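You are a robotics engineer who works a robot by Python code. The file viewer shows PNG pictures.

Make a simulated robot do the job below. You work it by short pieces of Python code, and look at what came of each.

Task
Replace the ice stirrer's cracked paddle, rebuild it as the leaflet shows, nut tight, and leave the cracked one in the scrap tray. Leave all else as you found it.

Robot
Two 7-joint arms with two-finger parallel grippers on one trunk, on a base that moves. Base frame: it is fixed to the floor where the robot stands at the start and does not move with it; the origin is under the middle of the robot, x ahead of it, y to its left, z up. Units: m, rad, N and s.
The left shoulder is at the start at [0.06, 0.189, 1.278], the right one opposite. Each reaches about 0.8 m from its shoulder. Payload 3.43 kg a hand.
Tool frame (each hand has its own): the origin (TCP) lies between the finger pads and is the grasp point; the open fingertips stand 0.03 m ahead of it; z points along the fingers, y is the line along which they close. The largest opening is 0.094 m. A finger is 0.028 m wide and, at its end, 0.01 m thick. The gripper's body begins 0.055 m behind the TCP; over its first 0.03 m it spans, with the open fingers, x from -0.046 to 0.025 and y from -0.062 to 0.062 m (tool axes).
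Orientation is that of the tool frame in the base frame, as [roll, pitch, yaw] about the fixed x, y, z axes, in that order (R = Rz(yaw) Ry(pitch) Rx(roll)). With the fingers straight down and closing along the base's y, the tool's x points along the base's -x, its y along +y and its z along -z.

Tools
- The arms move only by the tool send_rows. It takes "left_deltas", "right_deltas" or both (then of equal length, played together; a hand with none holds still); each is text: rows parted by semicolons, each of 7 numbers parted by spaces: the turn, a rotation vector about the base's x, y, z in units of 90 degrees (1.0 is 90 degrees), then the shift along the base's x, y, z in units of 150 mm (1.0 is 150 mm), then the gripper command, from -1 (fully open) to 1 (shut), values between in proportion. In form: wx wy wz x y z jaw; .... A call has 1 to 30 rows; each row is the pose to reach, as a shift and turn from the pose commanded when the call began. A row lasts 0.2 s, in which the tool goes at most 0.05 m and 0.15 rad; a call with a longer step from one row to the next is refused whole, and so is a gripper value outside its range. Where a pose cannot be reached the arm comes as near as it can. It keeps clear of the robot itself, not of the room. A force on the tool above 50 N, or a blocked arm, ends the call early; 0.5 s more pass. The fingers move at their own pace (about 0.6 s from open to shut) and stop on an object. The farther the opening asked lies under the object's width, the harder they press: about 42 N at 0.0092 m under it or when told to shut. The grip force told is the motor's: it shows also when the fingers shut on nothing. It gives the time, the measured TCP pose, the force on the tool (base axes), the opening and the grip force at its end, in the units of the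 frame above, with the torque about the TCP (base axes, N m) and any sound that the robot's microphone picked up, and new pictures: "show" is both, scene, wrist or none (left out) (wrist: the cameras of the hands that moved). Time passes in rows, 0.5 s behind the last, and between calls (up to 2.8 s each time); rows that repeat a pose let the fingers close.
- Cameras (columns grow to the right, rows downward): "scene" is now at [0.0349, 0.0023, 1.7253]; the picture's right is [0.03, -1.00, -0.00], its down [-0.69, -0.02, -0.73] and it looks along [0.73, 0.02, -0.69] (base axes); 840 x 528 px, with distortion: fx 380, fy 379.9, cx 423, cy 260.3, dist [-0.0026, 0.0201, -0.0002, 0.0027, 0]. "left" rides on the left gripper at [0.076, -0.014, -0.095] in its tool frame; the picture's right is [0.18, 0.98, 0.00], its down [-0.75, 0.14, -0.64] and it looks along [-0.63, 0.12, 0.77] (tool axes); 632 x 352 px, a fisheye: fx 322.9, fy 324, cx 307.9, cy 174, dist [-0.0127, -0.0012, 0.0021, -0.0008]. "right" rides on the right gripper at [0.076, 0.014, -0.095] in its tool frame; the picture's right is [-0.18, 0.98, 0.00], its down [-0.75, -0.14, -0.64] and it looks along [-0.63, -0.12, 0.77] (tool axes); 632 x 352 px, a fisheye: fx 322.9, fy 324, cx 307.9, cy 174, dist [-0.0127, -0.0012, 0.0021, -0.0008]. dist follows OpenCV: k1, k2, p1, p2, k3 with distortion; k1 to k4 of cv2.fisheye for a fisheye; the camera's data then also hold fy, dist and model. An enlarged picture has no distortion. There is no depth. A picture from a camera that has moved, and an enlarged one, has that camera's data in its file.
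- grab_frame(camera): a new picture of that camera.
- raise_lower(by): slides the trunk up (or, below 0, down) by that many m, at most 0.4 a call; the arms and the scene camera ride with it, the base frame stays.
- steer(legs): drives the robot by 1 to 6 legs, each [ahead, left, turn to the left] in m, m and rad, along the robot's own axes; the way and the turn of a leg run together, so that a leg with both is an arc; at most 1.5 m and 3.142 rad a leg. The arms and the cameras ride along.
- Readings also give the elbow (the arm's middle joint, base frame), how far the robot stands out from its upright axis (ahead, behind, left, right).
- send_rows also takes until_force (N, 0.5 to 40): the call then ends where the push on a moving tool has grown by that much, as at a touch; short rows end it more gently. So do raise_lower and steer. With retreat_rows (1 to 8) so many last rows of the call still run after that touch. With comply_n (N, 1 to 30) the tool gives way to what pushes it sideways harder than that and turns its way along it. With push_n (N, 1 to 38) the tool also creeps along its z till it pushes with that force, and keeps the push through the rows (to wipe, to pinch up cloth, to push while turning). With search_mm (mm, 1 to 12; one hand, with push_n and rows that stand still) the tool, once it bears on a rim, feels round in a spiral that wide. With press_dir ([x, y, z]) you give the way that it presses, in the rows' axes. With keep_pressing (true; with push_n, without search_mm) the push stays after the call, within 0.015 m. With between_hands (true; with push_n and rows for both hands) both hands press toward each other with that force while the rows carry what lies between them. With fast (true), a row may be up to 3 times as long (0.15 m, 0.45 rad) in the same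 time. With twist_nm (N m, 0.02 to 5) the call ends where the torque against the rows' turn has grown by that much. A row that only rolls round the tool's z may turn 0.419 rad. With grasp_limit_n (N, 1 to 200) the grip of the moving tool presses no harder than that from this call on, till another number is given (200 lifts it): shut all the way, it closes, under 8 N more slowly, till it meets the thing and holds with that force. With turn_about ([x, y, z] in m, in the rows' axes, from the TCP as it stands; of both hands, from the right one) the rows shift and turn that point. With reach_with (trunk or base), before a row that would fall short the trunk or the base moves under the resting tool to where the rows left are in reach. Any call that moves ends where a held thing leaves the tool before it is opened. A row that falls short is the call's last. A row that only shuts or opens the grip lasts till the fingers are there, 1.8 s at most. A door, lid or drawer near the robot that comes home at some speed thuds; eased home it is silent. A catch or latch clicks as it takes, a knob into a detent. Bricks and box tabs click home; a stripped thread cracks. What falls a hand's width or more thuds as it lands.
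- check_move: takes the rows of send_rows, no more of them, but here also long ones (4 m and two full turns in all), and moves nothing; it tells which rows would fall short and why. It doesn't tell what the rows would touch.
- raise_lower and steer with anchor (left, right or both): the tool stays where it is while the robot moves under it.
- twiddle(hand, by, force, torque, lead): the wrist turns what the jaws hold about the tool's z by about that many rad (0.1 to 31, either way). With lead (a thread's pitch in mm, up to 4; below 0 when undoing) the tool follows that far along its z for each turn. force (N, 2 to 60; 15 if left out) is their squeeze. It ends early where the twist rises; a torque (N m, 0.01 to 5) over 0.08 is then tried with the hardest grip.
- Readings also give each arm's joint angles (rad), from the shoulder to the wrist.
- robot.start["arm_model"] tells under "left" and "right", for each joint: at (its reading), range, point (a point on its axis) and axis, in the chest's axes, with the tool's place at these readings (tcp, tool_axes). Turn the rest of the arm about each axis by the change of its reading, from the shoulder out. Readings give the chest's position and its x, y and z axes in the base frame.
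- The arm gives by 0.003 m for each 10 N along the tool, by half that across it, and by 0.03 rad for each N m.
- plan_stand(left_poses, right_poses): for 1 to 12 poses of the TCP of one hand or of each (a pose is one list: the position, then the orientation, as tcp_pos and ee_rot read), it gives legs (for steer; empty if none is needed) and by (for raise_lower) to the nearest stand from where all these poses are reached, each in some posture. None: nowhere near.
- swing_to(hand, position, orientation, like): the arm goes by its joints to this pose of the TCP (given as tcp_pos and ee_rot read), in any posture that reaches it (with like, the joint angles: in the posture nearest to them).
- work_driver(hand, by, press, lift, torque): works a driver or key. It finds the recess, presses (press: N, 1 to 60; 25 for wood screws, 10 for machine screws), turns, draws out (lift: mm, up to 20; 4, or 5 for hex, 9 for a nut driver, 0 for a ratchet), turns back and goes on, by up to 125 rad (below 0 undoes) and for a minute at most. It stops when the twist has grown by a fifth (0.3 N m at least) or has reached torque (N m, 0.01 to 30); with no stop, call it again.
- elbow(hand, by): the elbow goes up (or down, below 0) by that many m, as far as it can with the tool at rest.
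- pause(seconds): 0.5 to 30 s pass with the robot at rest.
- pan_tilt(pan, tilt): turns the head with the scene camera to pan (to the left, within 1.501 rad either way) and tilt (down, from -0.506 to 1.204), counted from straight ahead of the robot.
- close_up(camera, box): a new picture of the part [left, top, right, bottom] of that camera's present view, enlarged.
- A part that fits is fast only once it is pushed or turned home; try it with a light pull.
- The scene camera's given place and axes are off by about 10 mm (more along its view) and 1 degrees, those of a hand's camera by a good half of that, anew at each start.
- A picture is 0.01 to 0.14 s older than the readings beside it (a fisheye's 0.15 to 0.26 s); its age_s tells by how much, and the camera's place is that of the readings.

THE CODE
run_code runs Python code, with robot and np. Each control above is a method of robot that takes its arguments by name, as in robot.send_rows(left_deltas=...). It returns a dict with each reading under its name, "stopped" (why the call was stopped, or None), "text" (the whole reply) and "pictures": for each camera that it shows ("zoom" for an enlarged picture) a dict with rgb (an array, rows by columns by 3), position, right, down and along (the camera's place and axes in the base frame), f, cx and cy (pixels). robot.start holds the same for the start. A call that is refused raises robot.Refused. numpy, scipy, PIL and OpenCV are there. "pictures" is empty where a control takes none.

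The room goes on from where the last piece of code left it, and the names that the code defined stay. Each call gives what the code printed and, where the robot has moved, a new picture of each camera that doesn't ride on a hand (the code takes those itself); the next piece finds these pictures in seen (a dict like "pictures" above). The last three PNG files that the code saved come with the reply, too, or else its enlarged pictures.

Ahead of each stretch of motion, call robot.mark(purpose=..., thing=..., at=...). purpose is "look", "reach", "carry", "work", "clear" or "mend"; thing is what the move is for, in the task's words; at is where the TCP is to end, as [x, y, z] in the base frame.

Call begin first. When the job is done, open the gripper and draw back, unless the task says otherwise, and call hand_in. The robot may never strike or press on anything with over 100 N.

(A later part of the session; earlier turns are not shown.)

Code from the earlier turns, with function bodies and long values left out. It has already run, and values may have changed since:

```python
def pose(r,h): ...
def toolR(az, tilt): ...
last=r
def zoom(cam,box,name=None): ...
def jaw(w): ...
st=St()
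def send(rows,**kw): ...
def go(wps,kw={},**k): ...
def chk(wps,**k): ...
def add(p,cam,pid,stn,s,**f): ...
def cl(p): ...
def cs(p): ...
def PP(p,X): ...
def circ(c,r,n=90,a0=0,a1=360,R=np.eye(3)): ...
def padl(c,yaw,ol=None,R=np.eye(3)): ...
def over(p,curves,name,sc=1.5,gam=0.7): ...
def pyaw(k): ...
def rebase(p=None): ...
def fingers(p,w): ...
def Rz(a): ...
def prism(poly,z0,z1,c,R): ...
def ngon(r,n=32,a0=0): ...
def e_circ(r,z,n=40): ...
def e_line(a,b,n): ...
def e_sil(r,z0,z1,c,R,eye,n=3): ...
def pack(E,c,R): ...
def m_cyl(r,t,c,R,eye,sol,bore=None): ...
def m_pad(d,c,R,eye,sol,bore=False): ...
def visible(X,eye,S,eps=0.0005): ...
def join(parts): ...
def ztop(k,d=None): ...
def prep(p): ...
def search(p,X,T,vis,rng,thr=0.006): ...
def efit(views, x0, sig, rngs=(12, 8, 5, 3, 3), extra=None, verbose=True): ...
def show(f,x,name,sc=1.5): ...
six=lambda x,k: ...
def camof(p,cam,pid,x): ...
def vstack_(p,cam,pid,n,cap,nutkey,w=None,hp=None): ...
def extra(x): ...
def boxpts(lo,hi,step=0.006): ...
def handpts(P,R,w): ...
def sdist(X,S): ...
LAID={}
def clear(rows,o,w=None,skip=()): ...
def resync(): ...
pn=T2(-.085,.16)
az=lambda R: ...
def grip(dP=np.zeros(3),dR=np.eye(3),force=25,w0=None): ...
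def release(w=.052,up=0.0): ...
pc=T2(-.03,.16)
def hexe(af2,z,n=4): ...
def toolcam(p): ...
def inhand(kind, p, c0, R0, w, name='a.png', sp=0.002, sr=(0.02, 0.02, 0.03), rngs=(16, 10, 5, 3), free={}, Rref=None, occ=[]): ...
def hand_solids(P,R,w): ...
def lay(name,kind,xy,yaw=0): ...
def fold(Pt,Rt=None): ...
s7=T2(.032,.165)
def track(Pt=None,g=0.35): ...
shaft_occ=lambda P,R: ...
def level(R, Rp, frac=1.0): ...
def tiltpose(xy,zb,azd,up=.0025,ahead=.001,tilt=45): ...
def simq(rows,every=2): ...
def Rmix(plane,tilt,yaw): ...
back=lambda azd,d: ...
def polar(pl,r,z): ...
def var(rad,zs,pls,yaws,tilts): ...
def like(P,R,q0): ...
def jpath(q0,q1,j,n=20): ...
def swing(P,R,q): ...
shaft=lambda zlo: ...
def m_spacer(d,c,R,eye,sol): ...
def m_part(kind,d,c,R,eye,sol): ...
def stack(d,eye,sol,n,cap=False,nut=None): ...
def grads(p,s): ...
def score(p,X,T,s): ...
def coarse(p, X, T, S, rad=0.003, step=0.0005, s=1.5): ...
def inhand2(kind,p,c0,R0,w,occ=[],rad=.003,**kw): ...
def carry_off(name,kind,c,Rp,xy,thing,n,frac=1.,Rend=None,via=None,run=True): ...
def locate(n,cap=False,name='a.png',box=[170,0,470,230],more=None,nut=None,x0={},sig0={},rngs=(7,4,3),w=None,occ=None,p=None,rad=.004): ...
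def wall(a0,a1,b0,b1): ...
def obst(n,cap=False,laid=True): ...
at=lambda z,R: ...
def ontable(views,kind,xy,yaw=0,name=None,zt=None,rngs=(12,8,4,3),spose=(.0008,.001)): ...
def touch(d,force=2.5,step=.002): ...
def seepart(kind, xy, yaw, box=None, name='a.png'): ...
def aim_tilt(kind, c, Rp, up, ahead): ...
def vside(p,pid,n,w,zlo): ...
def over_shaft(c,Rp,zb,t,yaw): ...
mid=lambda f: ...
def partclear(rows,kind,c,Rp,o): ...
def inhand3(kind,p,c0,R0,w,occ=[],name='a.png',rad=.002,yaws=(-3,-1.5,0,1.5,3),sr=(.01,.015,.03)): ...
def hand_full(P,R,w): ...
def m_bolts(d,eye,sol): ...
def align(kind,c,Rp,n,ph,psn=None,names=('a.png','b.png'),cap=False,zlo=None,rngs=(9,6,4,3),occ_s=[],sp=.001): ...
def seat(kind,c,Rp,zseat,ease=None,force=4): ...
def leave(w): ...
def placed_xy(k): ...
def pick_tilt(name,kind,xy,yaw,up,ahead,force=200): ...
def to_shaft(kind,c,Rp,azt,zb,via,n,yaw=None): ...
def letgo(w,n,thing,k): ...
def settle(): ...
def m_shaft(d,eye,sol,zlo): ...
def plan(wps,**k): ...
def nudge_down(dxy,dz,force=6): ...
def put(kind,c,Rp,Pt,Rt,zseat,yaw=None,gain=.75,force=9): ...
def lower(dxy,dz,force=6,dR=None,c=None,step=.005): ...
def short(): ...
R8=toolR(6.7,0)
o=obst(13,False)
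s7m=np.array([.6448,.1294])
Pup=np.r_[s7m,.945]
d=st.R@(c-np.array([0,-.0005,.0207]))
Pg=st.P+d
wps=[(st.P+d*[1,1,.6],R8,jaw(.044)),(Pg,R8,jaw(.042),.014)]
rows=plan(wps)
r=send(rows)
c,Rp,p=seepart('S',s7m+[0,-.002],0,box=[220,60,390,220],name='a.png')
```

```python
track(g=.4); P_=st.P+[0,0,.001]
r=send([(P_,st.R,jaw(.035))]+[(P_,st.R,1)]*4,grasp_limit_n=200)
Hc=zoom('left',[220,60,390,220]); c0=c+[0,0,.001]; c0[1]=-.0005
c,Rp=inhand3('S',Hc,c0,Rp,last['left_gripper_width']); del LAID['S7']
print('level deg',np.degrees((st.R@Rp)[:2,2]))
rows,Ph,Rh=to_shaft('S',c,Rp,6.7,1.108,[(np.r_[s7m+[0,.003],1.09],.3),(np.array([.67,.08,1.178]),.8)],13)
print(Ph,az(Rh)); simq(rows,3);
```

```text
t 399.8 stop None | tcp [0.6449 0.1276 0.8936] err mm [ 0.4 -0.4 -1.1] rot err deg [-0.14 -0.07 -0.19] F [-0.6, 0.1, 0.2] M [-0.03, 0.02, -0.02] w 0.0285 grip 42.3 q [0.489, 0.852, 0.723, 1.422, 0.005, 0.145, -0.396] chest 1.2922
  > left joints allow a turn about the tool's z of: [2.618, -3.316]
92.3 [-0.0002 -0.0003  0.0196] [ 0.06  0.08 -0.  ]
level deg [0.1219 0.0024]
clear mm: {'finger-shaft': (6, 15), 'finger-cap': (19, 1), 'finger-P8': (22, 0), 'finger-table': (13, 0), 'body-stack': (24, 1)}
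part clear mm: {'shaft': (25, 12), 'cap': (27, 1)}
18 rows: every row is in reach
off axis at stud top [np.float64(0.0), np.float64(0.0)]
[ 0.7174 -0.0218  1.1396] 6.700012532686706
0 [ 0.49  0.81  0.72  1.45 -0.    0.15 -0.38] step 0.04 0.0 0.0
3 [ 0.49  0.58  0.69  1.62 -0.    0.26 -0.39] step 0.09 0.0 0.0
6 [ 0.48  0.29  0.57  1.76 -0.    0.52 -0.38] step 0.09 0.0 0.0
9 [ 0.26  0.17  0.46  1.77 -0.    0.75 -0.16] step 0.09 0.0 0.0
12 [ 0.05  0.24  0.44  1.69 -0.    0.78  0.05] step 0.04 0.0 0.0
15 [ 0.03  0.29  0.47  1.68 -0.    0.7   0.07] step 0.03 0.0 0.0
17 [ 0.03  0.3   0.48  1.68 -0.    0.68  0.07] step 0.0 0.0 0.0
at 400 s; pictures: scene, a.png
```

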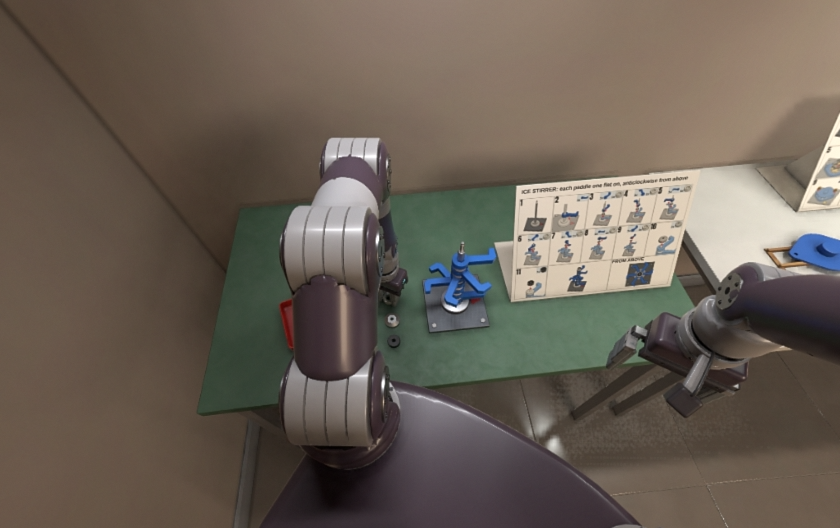

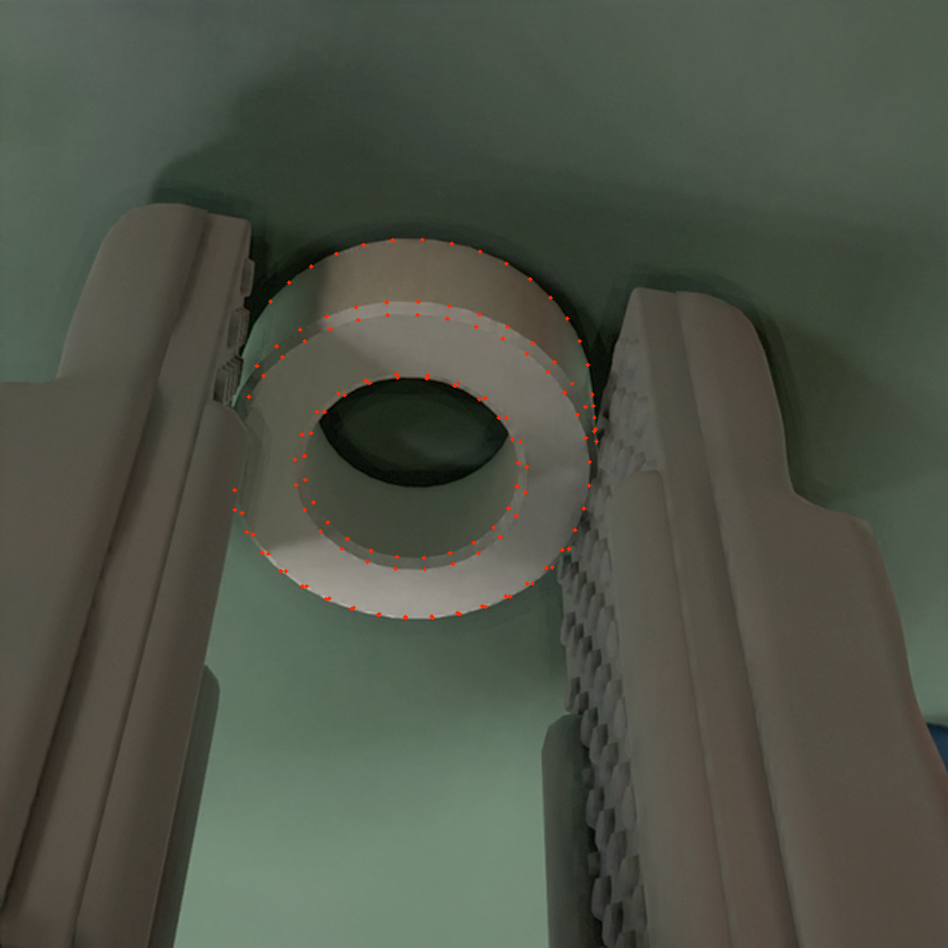

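```python
robot.mark(purpose='carry',thing='spacer',at=list(Ph+[0,0,-.048]))
r=send(rows)
if not r['stopped']:
    ph=zoom('left',[200,30,420,250]); psn=zoom('scene',[425,215,505,320])
    Pt,Rt=align('S',c,Rp,13,ph,psn)
```

```text
t 403.6 stop None | tcp [ 0.7188 -0.0225  1.1396] err mm [ 1.4 -0.7 -0. ] rot err deg [-0.09  0.05 -0.19] F [0.0, 0.2, 0.0] M [0.0, 0.0, 0.0] w 0.0285 grip 41.9 q [0.037, 0.302, 0.482, 1.672, 0.0, 0.686, 0.061] chest 1.2927
  > left joints allow a turn about the tool's z of: [2.967, -2.793]
edges [310, 652] med px 0.41 {'Tx': (np.float64(0.0003), 0.0001), 'Ty': (np.float64(0.0017), 0.0001), 'Tz': (np.float64(0.0026), 0.0003), 'Ta': (np.float64(0.0002), 0.0006), 'Tb': (np.float64(0.0011), 0.0008), 'Tc': (np.float64(0.0012), 0.001), 'vx': (np.float64(-0.0022), 0.0007), 'vy': (np.float64(-0.0005), 0.0006), 'vz': (np.float64(0.0029), 0.0007), 'va': (np.float64(-0.0004), 0.0007), 'vb': (np.float64(-0.0002), 0.0007), 'vc': (np.float64(0.0), 0.0007)}
tool minus cmd mm [0.74 1.31 2.68] | part top [ 0.7184 -0.0207  1.1227] off axis mm [0.66 1.33] tilt deg [ 0.21 -0.05] yaw 0.1
at 404 s; pictures: scene, a.png, b.png
```

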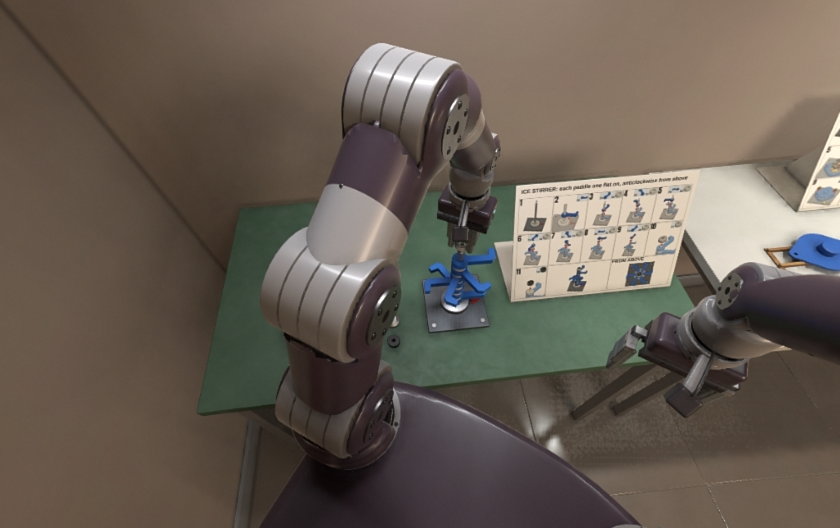

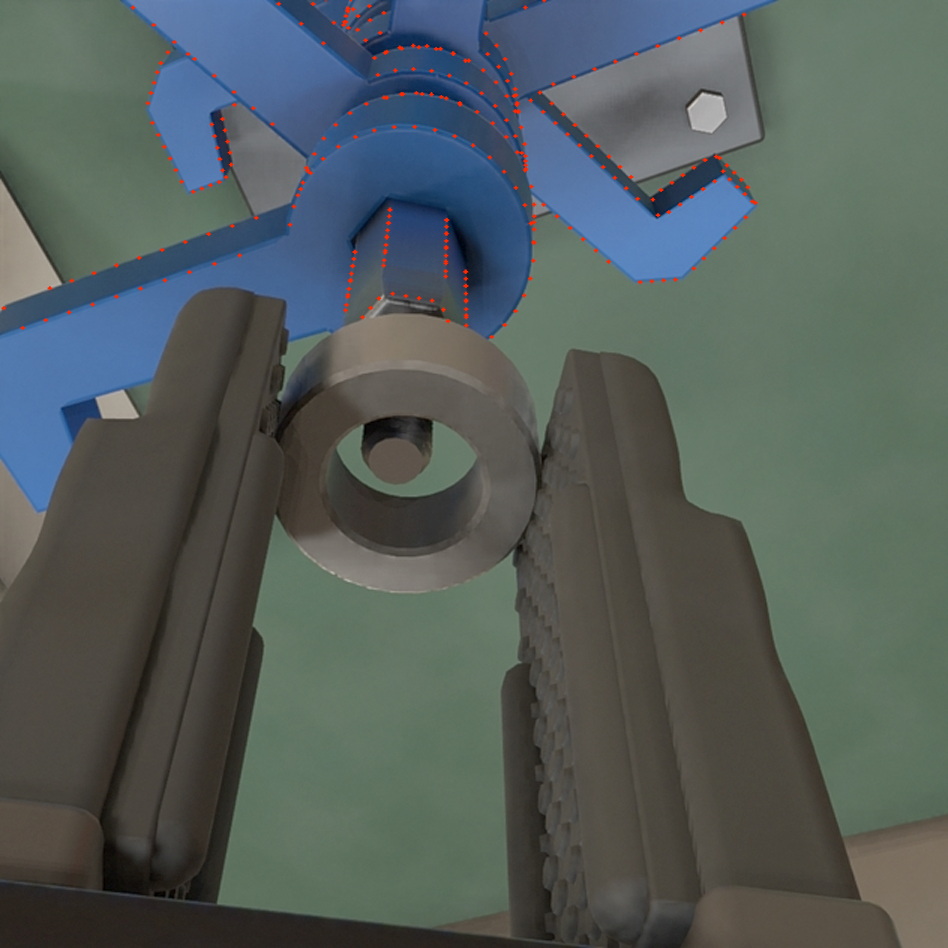

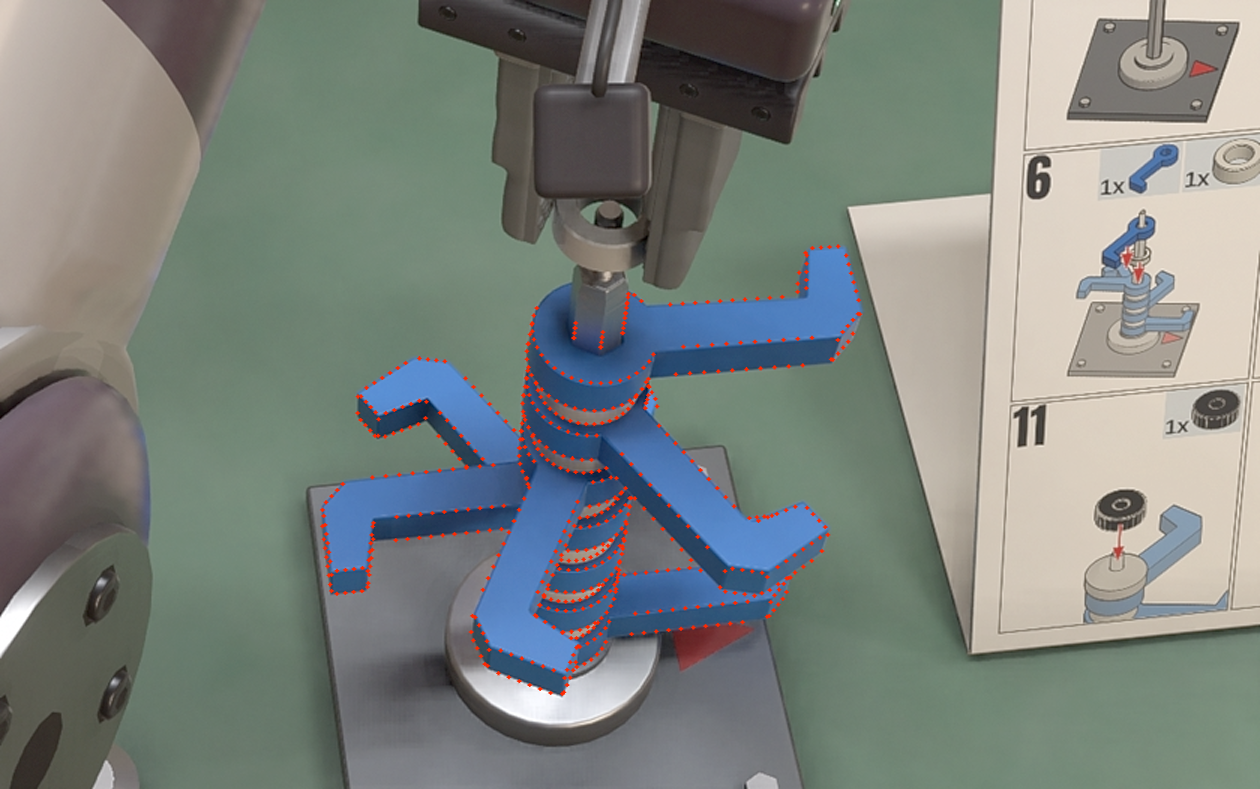

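```python
ph=zoom('left',[200,30,420,250])
Pt2,Rt2=align('S',c,Rp,13,ph,None,names=(None,))
if np.linalg.norm((Pt2-Pt)[:2])<.0015:
    ok=put('S',c,Rp,Pt2,Rt2,1.0608); print(ok)
    p=zoom('left',[200,30,420,250],'a.png')
```

```text
edges [310] med px 0.4 {'Tx': (np.float64(0.0003), 0.0001), 'Ty': (np.float64(0.0017), 0.0001), 'Tz': (np.float64(0.0026), 0.0003), 'Ta': (np.float64(0.0002), 0.0006), 'Tb': (np.float64(0.0011), 0.0008), 'Tc': (np.float64(0.0012), 0.001)}
tool minus cmd mm [0.74 1.31 2.68] | part top [ 0.7184 -0.0207  1.1227] off axis mm [0.67 1.33] tilt deg [ 0.21 -0.05] yaw 0.1
t 405.8 stop None | tcp [ 0.7175 -0.0232  1.1044] err mm [-0.  -1.4 -2.7] rot err deg [-0.09  0.05 -0.19] F [0.1, 0.1, -0.4] M [-0.01, -0.02, 0.01] w 0.0285 grip 42.0 q [0.033, 0.358, 0.525, 1.665, 0.0, 0.592, 0.065] chest 1.2927
  > left joints allow a turn about the tool's z of: [2.967, -2.793]
t 407.0 stop None | tcp [ 0.7183 -0.0225  1.0931] err mm [ 0.8 -0.7 -2. ] rot err deg [-0.09  0.05 -0.19] F [0.3, 0.8, 1.5] M [0.02, 0.0, 0.01] w 0.0285 grip 41.9 q [0.031, 0.384, 0.538, 1.653, 0.0, 0.565, 0.066] chest 1.2928
  > left joints allow a turn about the tool's z of: [2.967, -2.793]
part bottom z 1.0634645188197542 seat 1.0608
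True
at 407 s; pictures: scene, a.png
```

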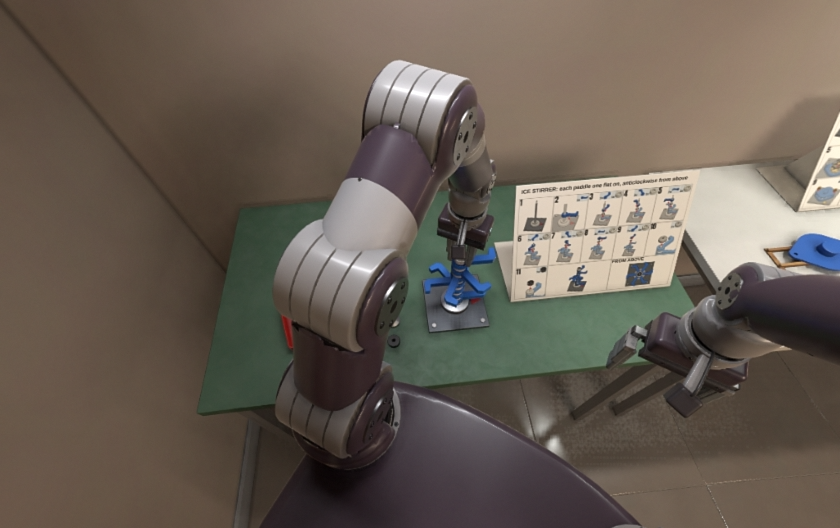

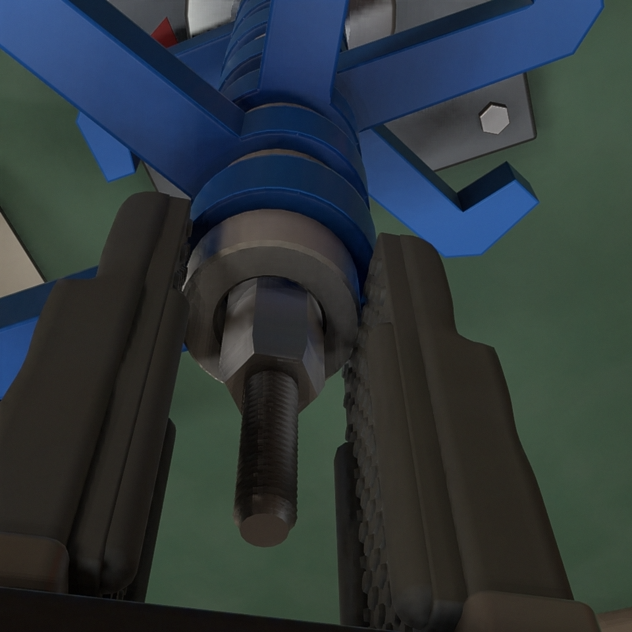

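```python
r=touch(.005,3,step=.0025); print('bottom',(pose(last,'left')[0]+st.R@c)[2]-.012)
letgo(.046,14,'spacer',7)
```

```text
t 408.1 stop stopped in row 2 (left hand): the force on the tool changed by as much as was asked; the commanded pose now lies on the row's line, as far along as the tool got | tcp [ 0.7182 -0.0238  1.0921] err mm [0. 0. 0.] rot err deg [0. 0. 0.] F [-0.1, 1.1, -0.3] M [0.03, 0.06, 0.0] w 0.0285 grip 41.8 q [0.031, 0.387, 0.538, 1.651, 0.0, 0.565, 0.066] chest 1.2927
  > left joints allow a turn about the tool's z of: [2.967, -2.793]
  > stopped in row 2 (left hand): the force on the tool changed by as much as was asked; the commanded pose now lies on the row's line, as far along as the tool got
bottom 1.0604756869054652
t 408.9 stop None | tcp [ 0.7185 -0.0237  1.0923] err mm [ 1.  -1.9  0.3] rot err deg [-0.    0.41 -0.36] F [-0.3, 0.0, -0.7] M [0.0, -0.01, 0.02] w 0.0455 grip 0.1 q [0.033, 0.389, 0.538, 1.649, 0.0, 0.569, 0.065] chest 1.2927
  > left joints allow a turn about the tool's z of: [2.967, -2.793]
edges [589] med px 0.47 {'qx': (np.float64(0.0007), 0.0002), 'qy': (np.float64(-0.0006), 0.0001), 'qz': (np.float64(0.0003), 0.0002), 'qa': (np.float64(0.0005), 0.0006), 'qb': (np.float64(-0.0015), 0.0009), 'qc': (np.float64(0.001), 0.001), 'd7': (np.float64(0.0291), 0.009), 's7': (np.float64(-0.0043), 0.0116), 'd6': (np.float64(0.0272), 0.0056), 's6': (np.float64(0.0026), 0.0024)}
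true tcp [ 0.7182 -0.023   1.0926] minus cmd mm [ 0.68 -1.19  0.59] deg [ 0.12  0.3  -0.16]
at 409 s; pictures: scene, c.png
```

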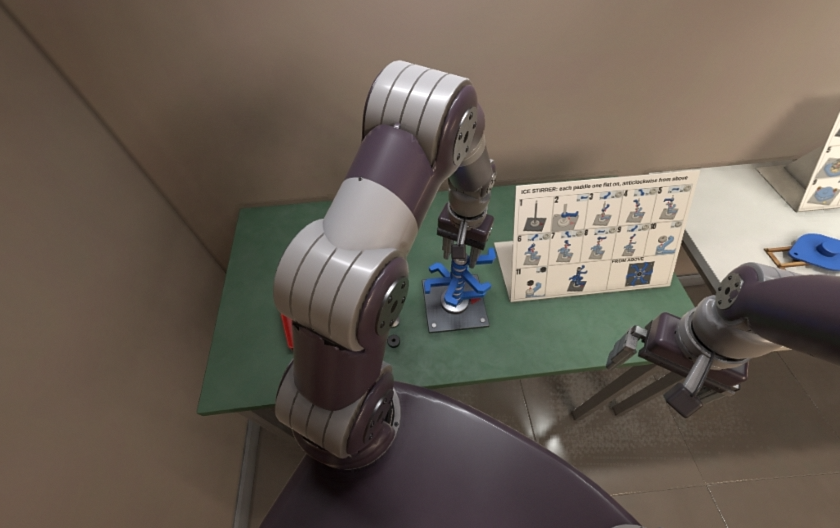

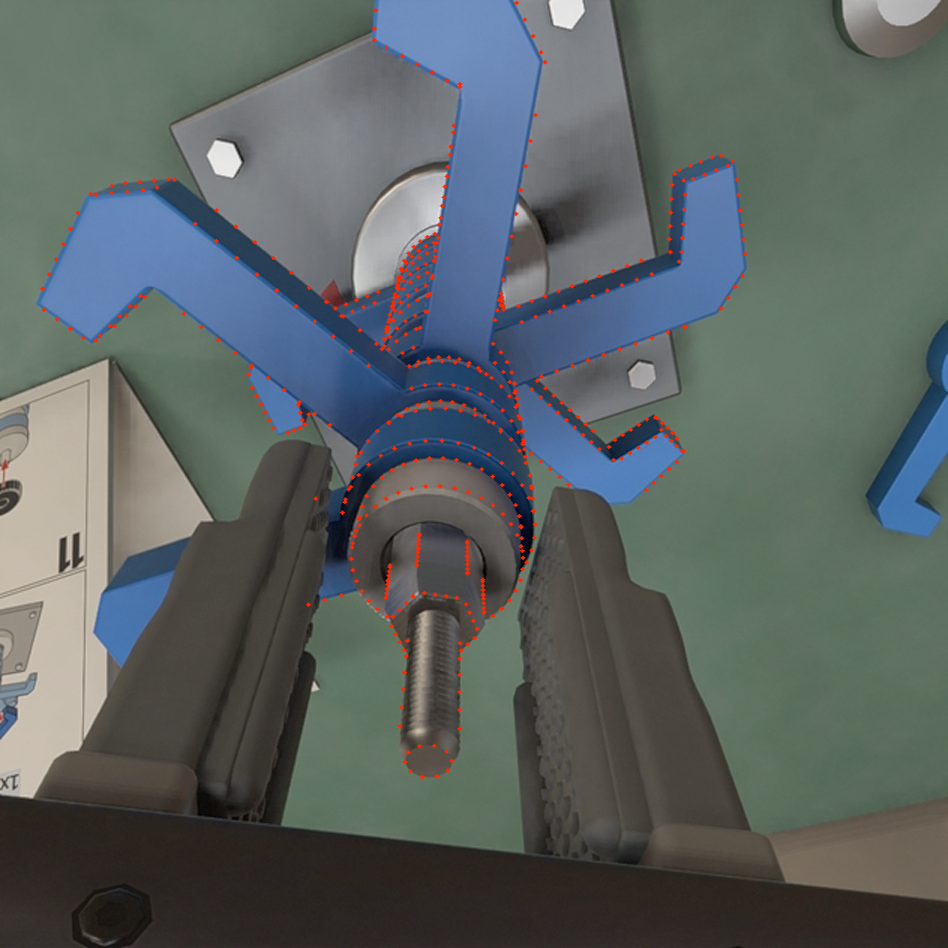

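```python
o=obst(14,False); p8=np.array([.6838,.1905]); Pup=np.r_[p8,.945]; R8g=toolR(5,0)
wps=[(st.P+[0,0,.03],st.R,jaw(.05),.025),(np.r_[st.P[:2],1.168],st.R,jaw(.054)),(np.array([.695,.10,1.16]),R8,jaw(.054)),(np.r_[p8+[0,-.004],1.05],R8g,jaw(.054)),(Pup,R8g,jaw(.054))]
rows=plan(wps); clear(rows,o); chk(wps)
robot.mark(purpose='reach',thing='paddle 8',at=[p8[0],p8[1],.894])
r=send(rows)
if not r['stopped']:
    c,Rp,p=seepart('P',p8,np.radians(4.6),box=[210,30,390,210],name='a.png'); print('world',st.P+st.R@c,'yaw',np.degrees(np.arctan2(*(st.R@Rp[:,0])[1::-1])))
```

```text
clear mm: {'finger-stack': (8, 0), 'finger-shaft': (14, 0)}
16 rows: every row is in reach
t 412.8 stop None | tcp [0.6842 0.1923 0.9443] err mm [ 0.4  1.8 -0.7] rot err deg [0.02 0.17 0.25] F [0.3, 0.7, -0.2] M [0.0, 0.01, -0.03] w 0.0538 grip 0.0 q [0.572, 0.85, 0.572, 1.325, -0.003, 0.394, -0.496] chest 1.2928
  > left joints allow a turn about the tool's z of: [2.443, -3.491]
coarse mm [-0.22 -0.05  0.69]
edges [141] med px 0.38 {'hx': (np.float64(0.0001), 0.0001), 'hy': (np.float64(0.0001), 0.0), 'hz': (np.float64(-0.0004), 0.0003), 'ha': (np.float64(-0.0004), 0.0034), 'hb': (np.float64(0.0028), 0.0025), 'hc': (np.float64(-0.0024), 0.0014)}
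in tool [-0.0005 -0.0008  0.069 ] rot vs expected deg [-0.02  0.16 -0.14]
world [0.6844 0.1897 0.876 ] yaw 4.327976604386112
at 413 s; pictures: scene, a.png
```

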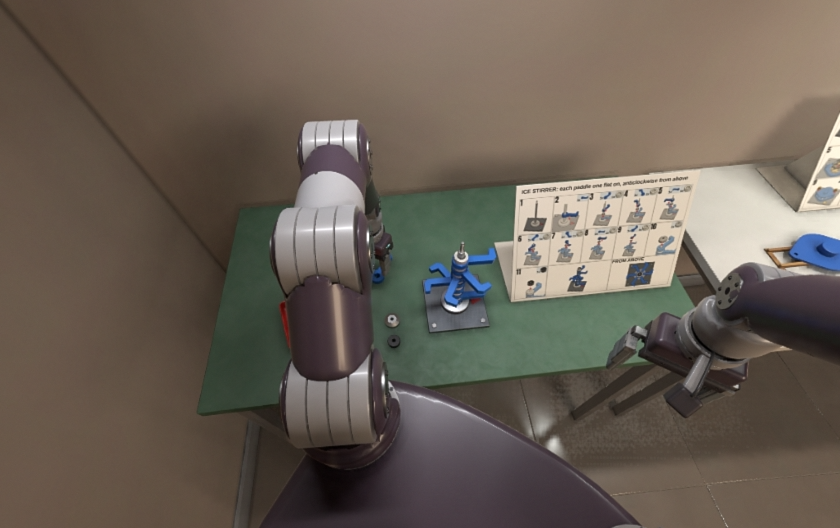

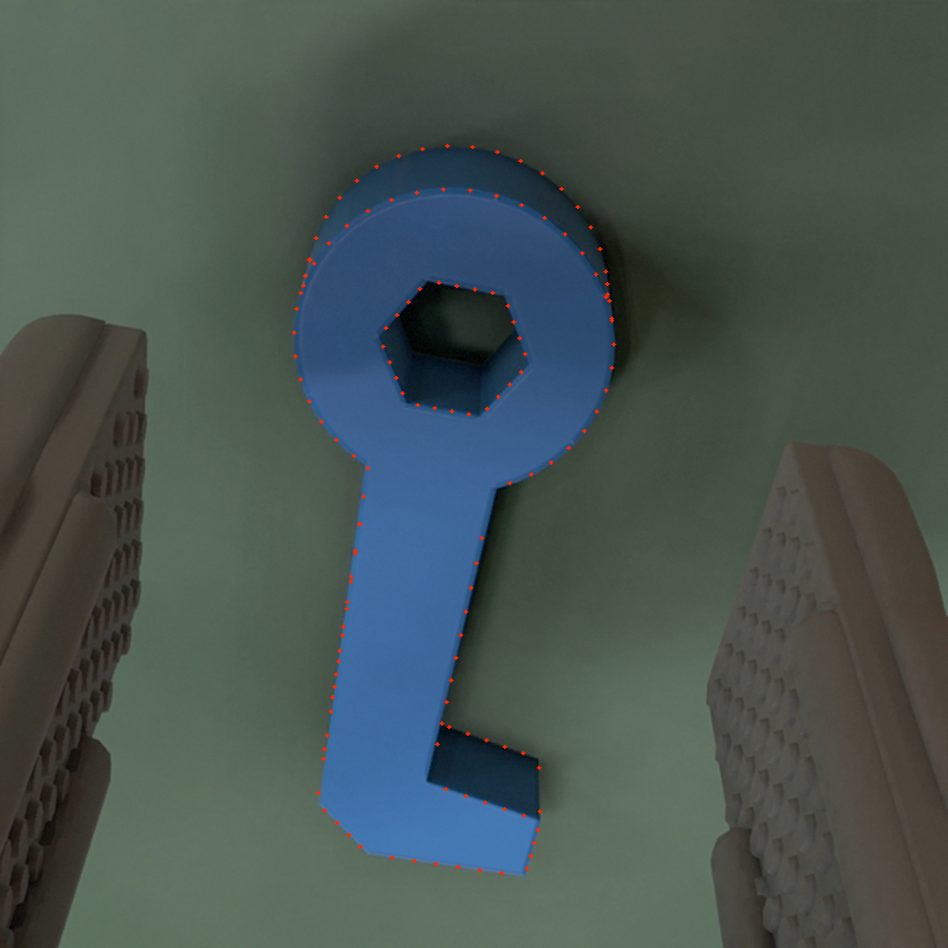

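```python
track(g=.4)
d=st.R@(c-np.array([0,-.0005,.019])); d[:2]*=.7; Pg=st.P+d; print(d,Pg)
r=go([(st.P+d*[1,1,.6],R8g,jaw(.05)),(Pg,R8g,jaw(.048),.014)])
c,Rp,p=seepart('P',p8,np.radians(4.4),box=[200,30,420,250],name='b.png')
if not r['stopped'] and np.abs(c-[0,-.0005,.0185]).max()<.0025:
    track(g=.4)
    r=send([(st.P,st.R,jaw(.040))]+[(st.P,st.R,1)]*4,grasp_limit_n=200)
    Hc=zoom('left',[200,30,420,250]); c0=c.copy(); c0[1]=-.0005
    c,Rp=inhand3('P',Hc,c0,Rp,last['left_gripper_width'],yaws=(-1,0,1)); del LAID['P8']
    print('level deg',np.degrees((st.R@Rp)[:2,2]))
    rows,Ph,Rh=to_shaft('P',c,Rp,None,1.106,[(np.array([.688,.17,1.08]),.3),(np.array([.705,.075,1.178]),.8)],14,yaw=pyaw(8))
    print(Ph,az(Rh))
```

```text
[ 0.0004 -0.0002 -0.05  ] [0.6841 0.1908 0.8946]
t 414.5 stop None | tcp [0.6833 0.1907 0.8941] err mm [-0.8 -0.1 -0.5] rot err deg [-0.06  0.34  0.08] F [-0.3, -0.1, -1.0] M [0.01, -0.01, 0.0] w 0.0489 grip 0.0 q [0.572, 1.004, 0.572, 1.22, -0.002, 0.351, -0.497] chest 1.2928
  > left joints allow a turn about the tool's z of: [2.443, -3.491]
coarse mm [ 0.03  0.39 -0.41]
edges [127] med px 0.33 {'hx': (np.float64(-0.0001), 0.0001), 'hy': (np.float64(0.0), 0.0), 'hz': (np.float64(0.0001), 0.0002), 'ha': (np.float64(0.0002), 0.0034), 'hb': (np.float64(0.0015), 0.0023), 'hc': (np.float64(0.0005), 0.0017)}
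in tool [-0.0008  0.0003  0.0184] rot vs expected deg [0.01 0.09 0.03]
t 416.1 stop None | tcp [0.6837 0.191  0.8938] err mm [ 0.2  0.3 -0.7] rot err deg [-0.03 -0.06 -0.04] F [0.6, -0.3, -0.6] M [0.02, -0.02, 0.0] w 0.0344 grip 41.8 q [0.572, 1.002, 0.574, 1.22, 0.002, 0.344, -0.499] chest 1.2928
  > left joints allow a turn about the tool's z of: [2.443, -3.491]
99.5 [-0.0001 -0.0003  0.0181] [-0.16  0.48  0.59]
99.5 [-0.0001 -0.0003  0.0181] [-0.16  0.47  0.59]
99.4 [-0.0001 -0.0003  0.0182] [-0.15  0.46  0.58]
level deg [0.3513 0.1287]
clear mm: {'finger-shaft': (9, 15), 'finger-table': (12, 0)}
part clear mm: {'shaft': (22, 13)}
19 rows: every row is in reach
off axis at stud top [np.float64(0.3), np.float64(0.0)]
[ 0.7174 -0.0218  1.1381] 6.762508578559294
at 416 s; pictures: scene, b.png, a.png
```

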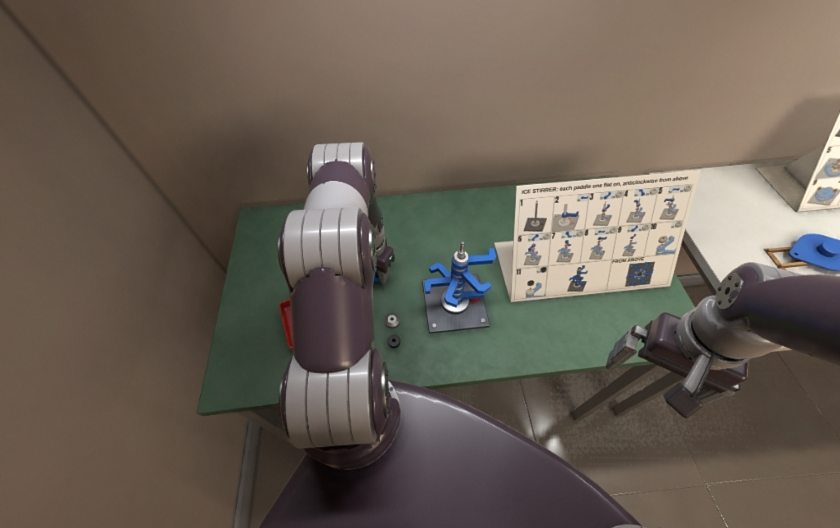

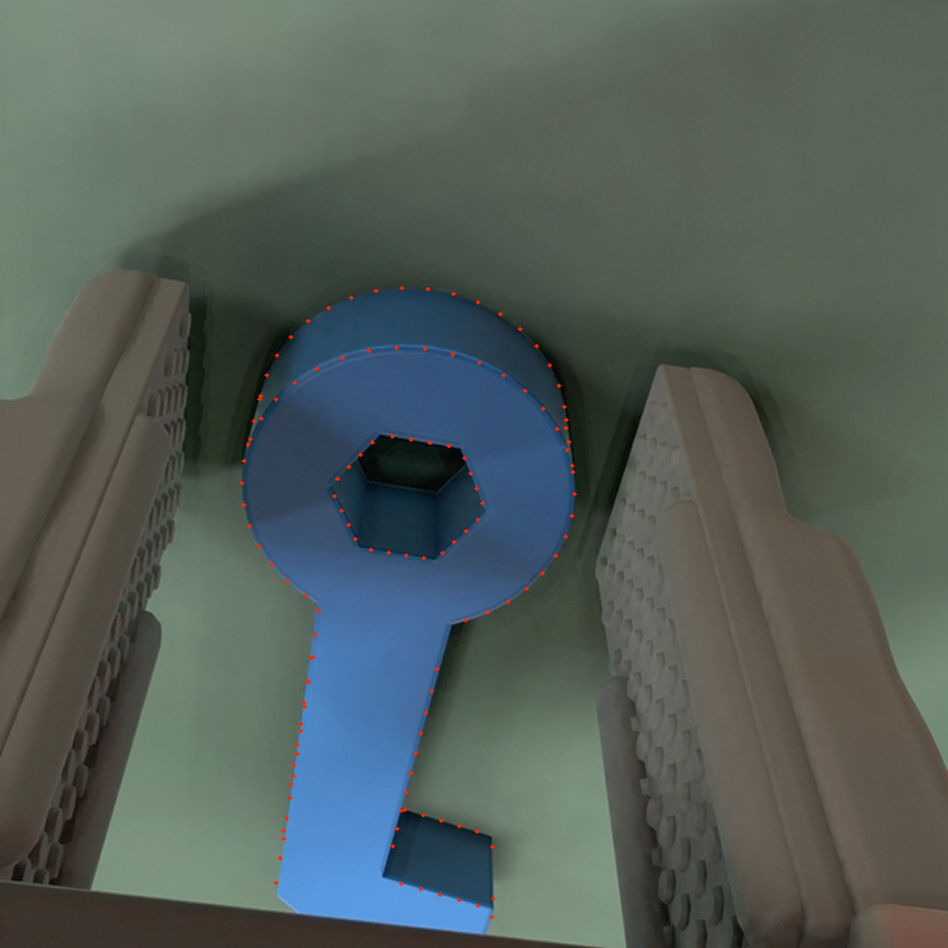

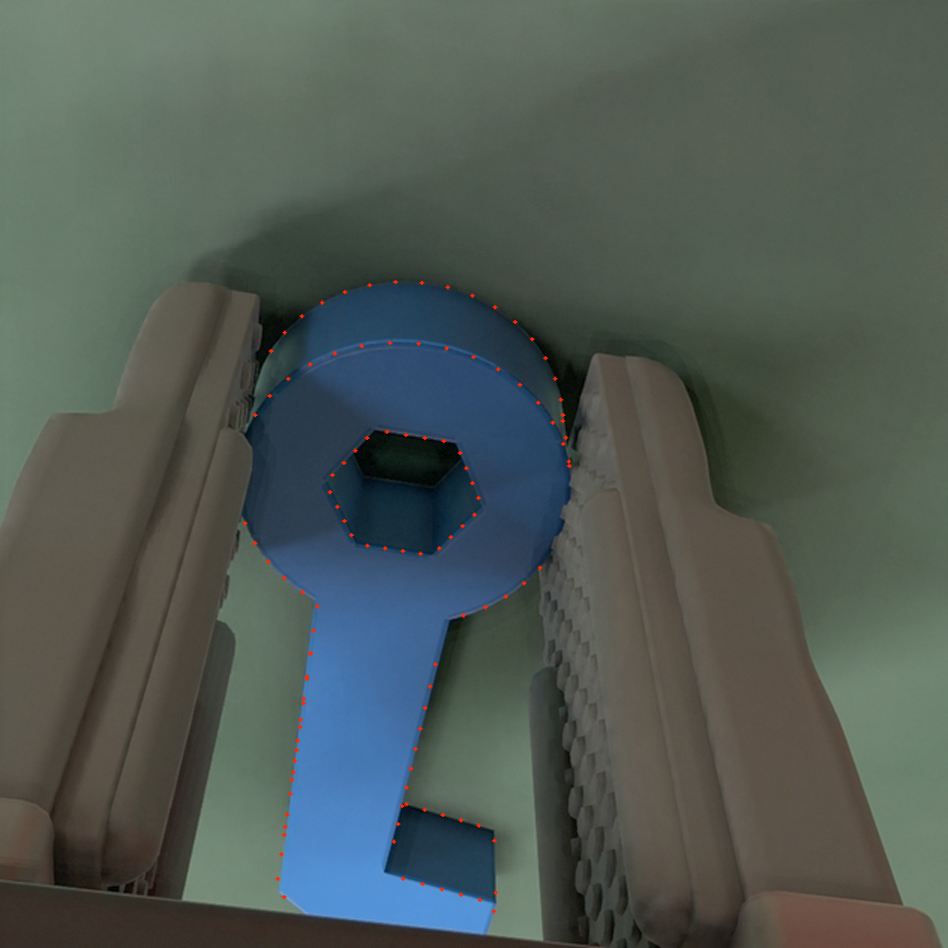

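```python
robot.mark(purpose='carry',thing='paddle 8',at=list(Ph+[0,0,-.034]))
r=send(rows)
if not r['stopped']:
    psn=zoom('scene',[425,215,505,320]); ph=zoom('left',[200,30,420,250])
    c,Rp=inhand3('P',ph,c,Rp,last['left_gripper_width'],name=None,yaws=(0,))
    Pt,Rt=align('P',c,Rp,14,ph,psn)
```

```text
t 420.8 stop None | tcp [ 0.7182 -0.0242  1.1385] err mm [ 0.8 -2.4  0.4] rot err deg [0.06 0.37 0.03] F [-0.1, 0.1, -0.7] M [-0.04, 0.02, 0.01] w 0.0344 grip 41.8 q [0.028, 0.295, 0.496, 1.67, -0.007, 0.677, 0.079] chest 1.2923
  > left joints allow a turn about the tool's z of: [2.967, -2.793]
99.1 [-0.0003 -0.0003  0.0184] [-0.1  -0.17  0.02]
edges [324, 661] med px 0.44 {'Tx': (np.float64(-0.0002), 0.0001), 'Ty': (np.float64(-0.0), 0.0001), 'Tz': (np.float64(0.0008), 0.0003), 'Ta': (np.float64(0.0003), 0.0007), 'Tb': (np.float64(-0.0012), 0.0008), 'Tc': (np.float64(0.0013), 0.001), 'vx': (np.float64(-0.0028), 0.0007), 'vy': (np.float64(-0.0004), 0.0006), 'vz': (np.float64(0.0032), 0.0007), 'va': (np.float64(-0.0007), 0.0007), 'vb': (np.float64(-0.0006), 0.0007), 'vc': (np.float64(0.0001), 0.0007)}
tool minus cmd mm [-0.42 -1.78  0.78] | part top [ 0.7174 -0.0238  1.1204] off axis mm [-0.3  -1.69] tilt deg [ 0.09 -0.02] yaw 6.67
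at 421 s; pictures: scene, a.png, b.png
```

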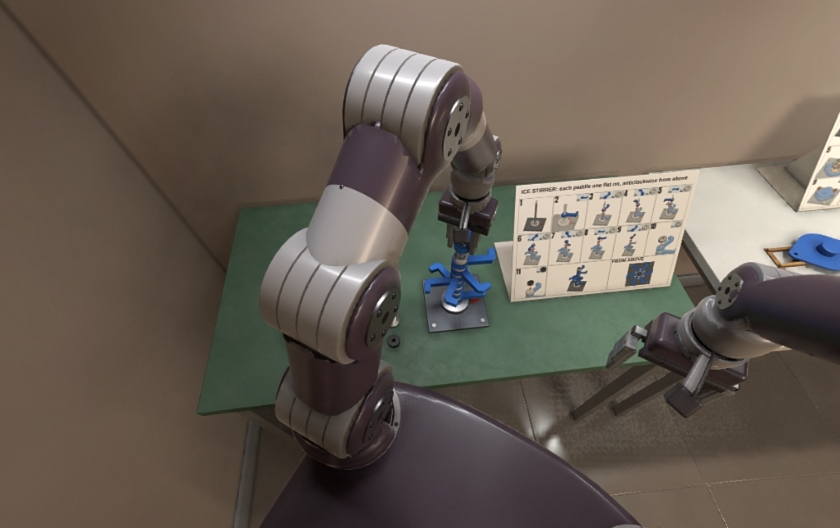

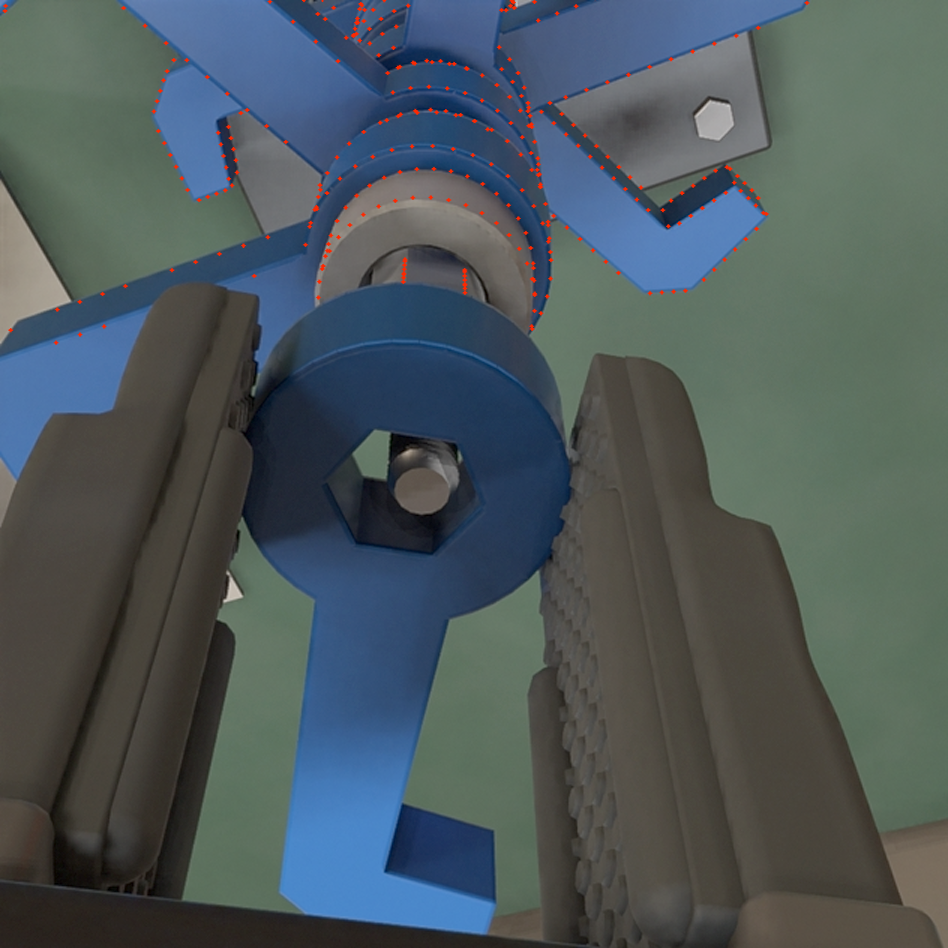

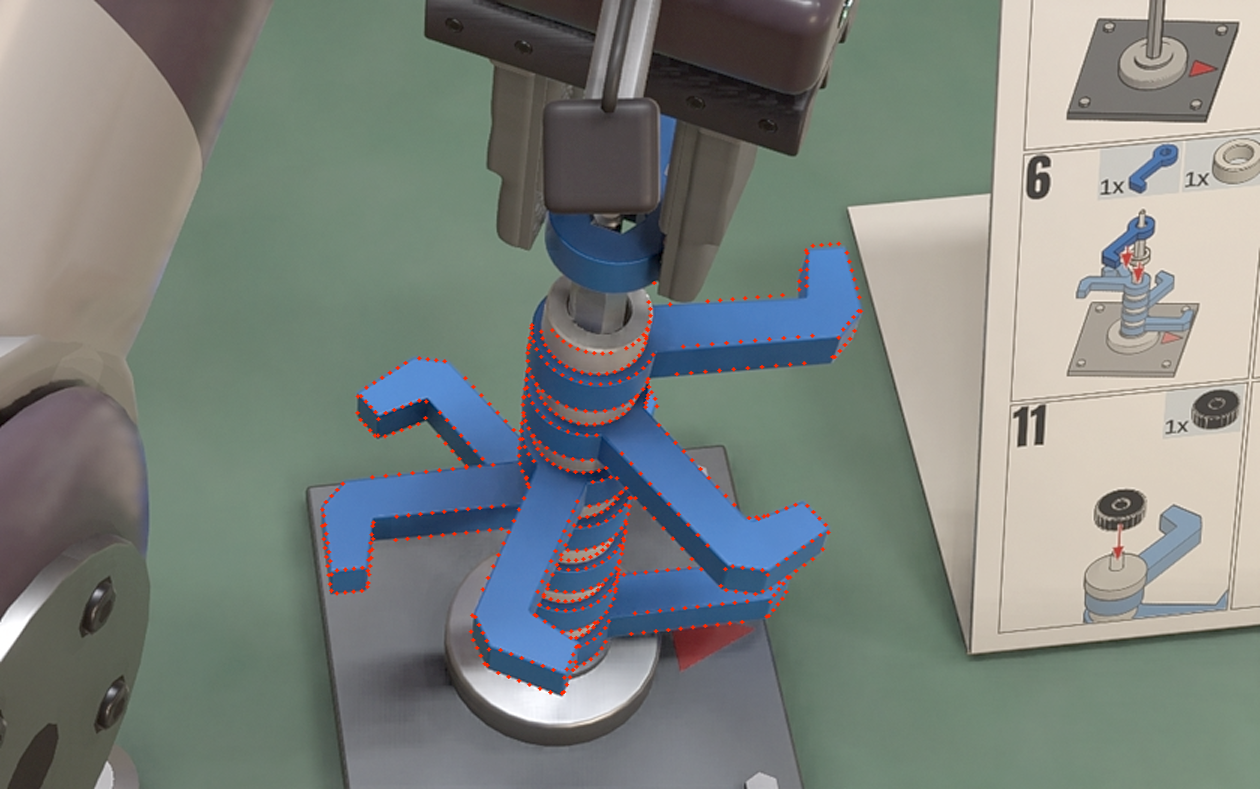

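```python
ok=put('P',c,Rp,Pt,Rt,1.0728,yaw=pyaw(8),gain=.8); print(ok)
p=zoom('left',[200,30,420,250],'a.png')
```

```text
t 422.7 stop stopped in row 7 (left hand): the force on the tool changed by as much as was asked; the commanded pose now lies on the row's line, as far along as the tool got | tcp [ 0.7199 -0.0203  1.1231] err mm [0. 0. 0.] rot err deg [0. 0. 0.] F [0.3, 0.5, 1.0] M [0.0, 0.0, 0.02] w 0.0344 grip 41.8 q [0.037, 0.325, 0.511, 1.66, -0.007, 0.641, 0.072] chest 1.2922
  > left joints allow a turn about the tool's z of: [2.967, -2.793]
  > stopped in row 7 (left hand): the force on the tool changed by as much as was asked; the commanded pose now lies on the row's line, as far along as the tool got
blocked; part bottom z 1.0905778150951717
False
at 423 s; pictures: scene, a.png
```

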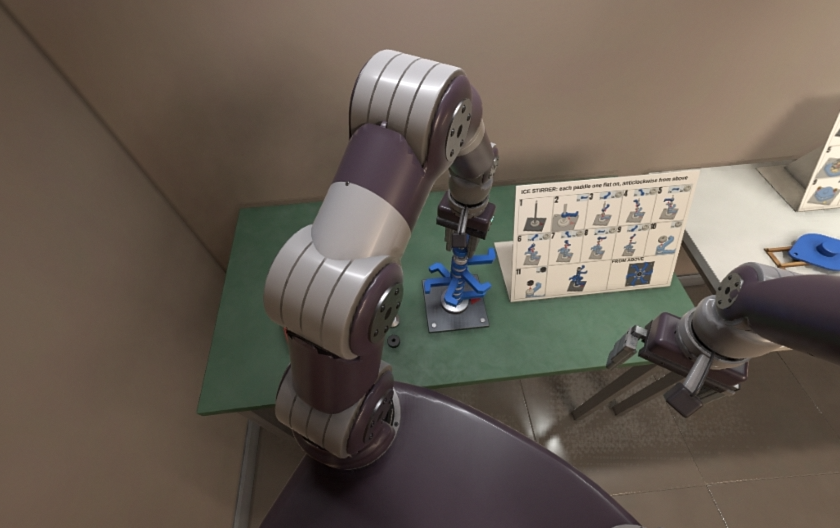

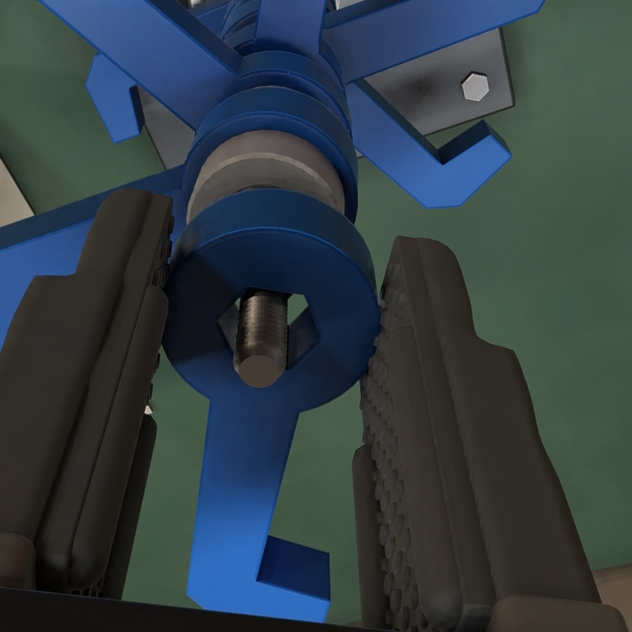

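```python
ph=zoom('left',[200,30,420,250]); psn=zoom('scene',[425,215,505,320])
c,Rp=inhand3('P',ph,c,Rp,last['left_gripper_width'],name=None,yaws=(0,),occ=shaft_occ(st.P,st.R)) if True else (c,Rp)
Pt,Rt=align('P',c,Rp,14,ph,psn,names=('a.png',None))
```

```text
97.0 [-0.0004 -0.0003  0.0186] [-0.03  0.05 -0.  ]
edges [324, 624] med px 0.43 {'Tx': (np.float64(-0.0008), 0.0001), 'Ty': (np.float64(0.0006), 0.0001), 'Tz': (np.float64(0.0008), 0.0002), 'Ta': (np.float64(0.0003), 0.0005), 'Tb': (np.float64(0.0013), 0.0007), 'Tc': (np.float64(0.0013), 0.001), 'vx': (np.float64(-0.0027), 0.0007), 'vy': (np.float64(-0.0005), 0.0006), 'vz': (np.float64(0.0037), 0.0007), 'va': (np.float64(-0.0007), 0.0007), 'vb': (np.float64(-0.0004), 0.0007), 'vc': (np.float64(0.0001), 0.0007)}
tool minus cmd mm [0.76 1.46 0.79] | part top [ 0.7186 -0.0205  1.1052] off axis mm [0.89 1.54] tilt deg [ 0.13 -0.07] yaw 6.7
at 423 s; pictures: a.png
```

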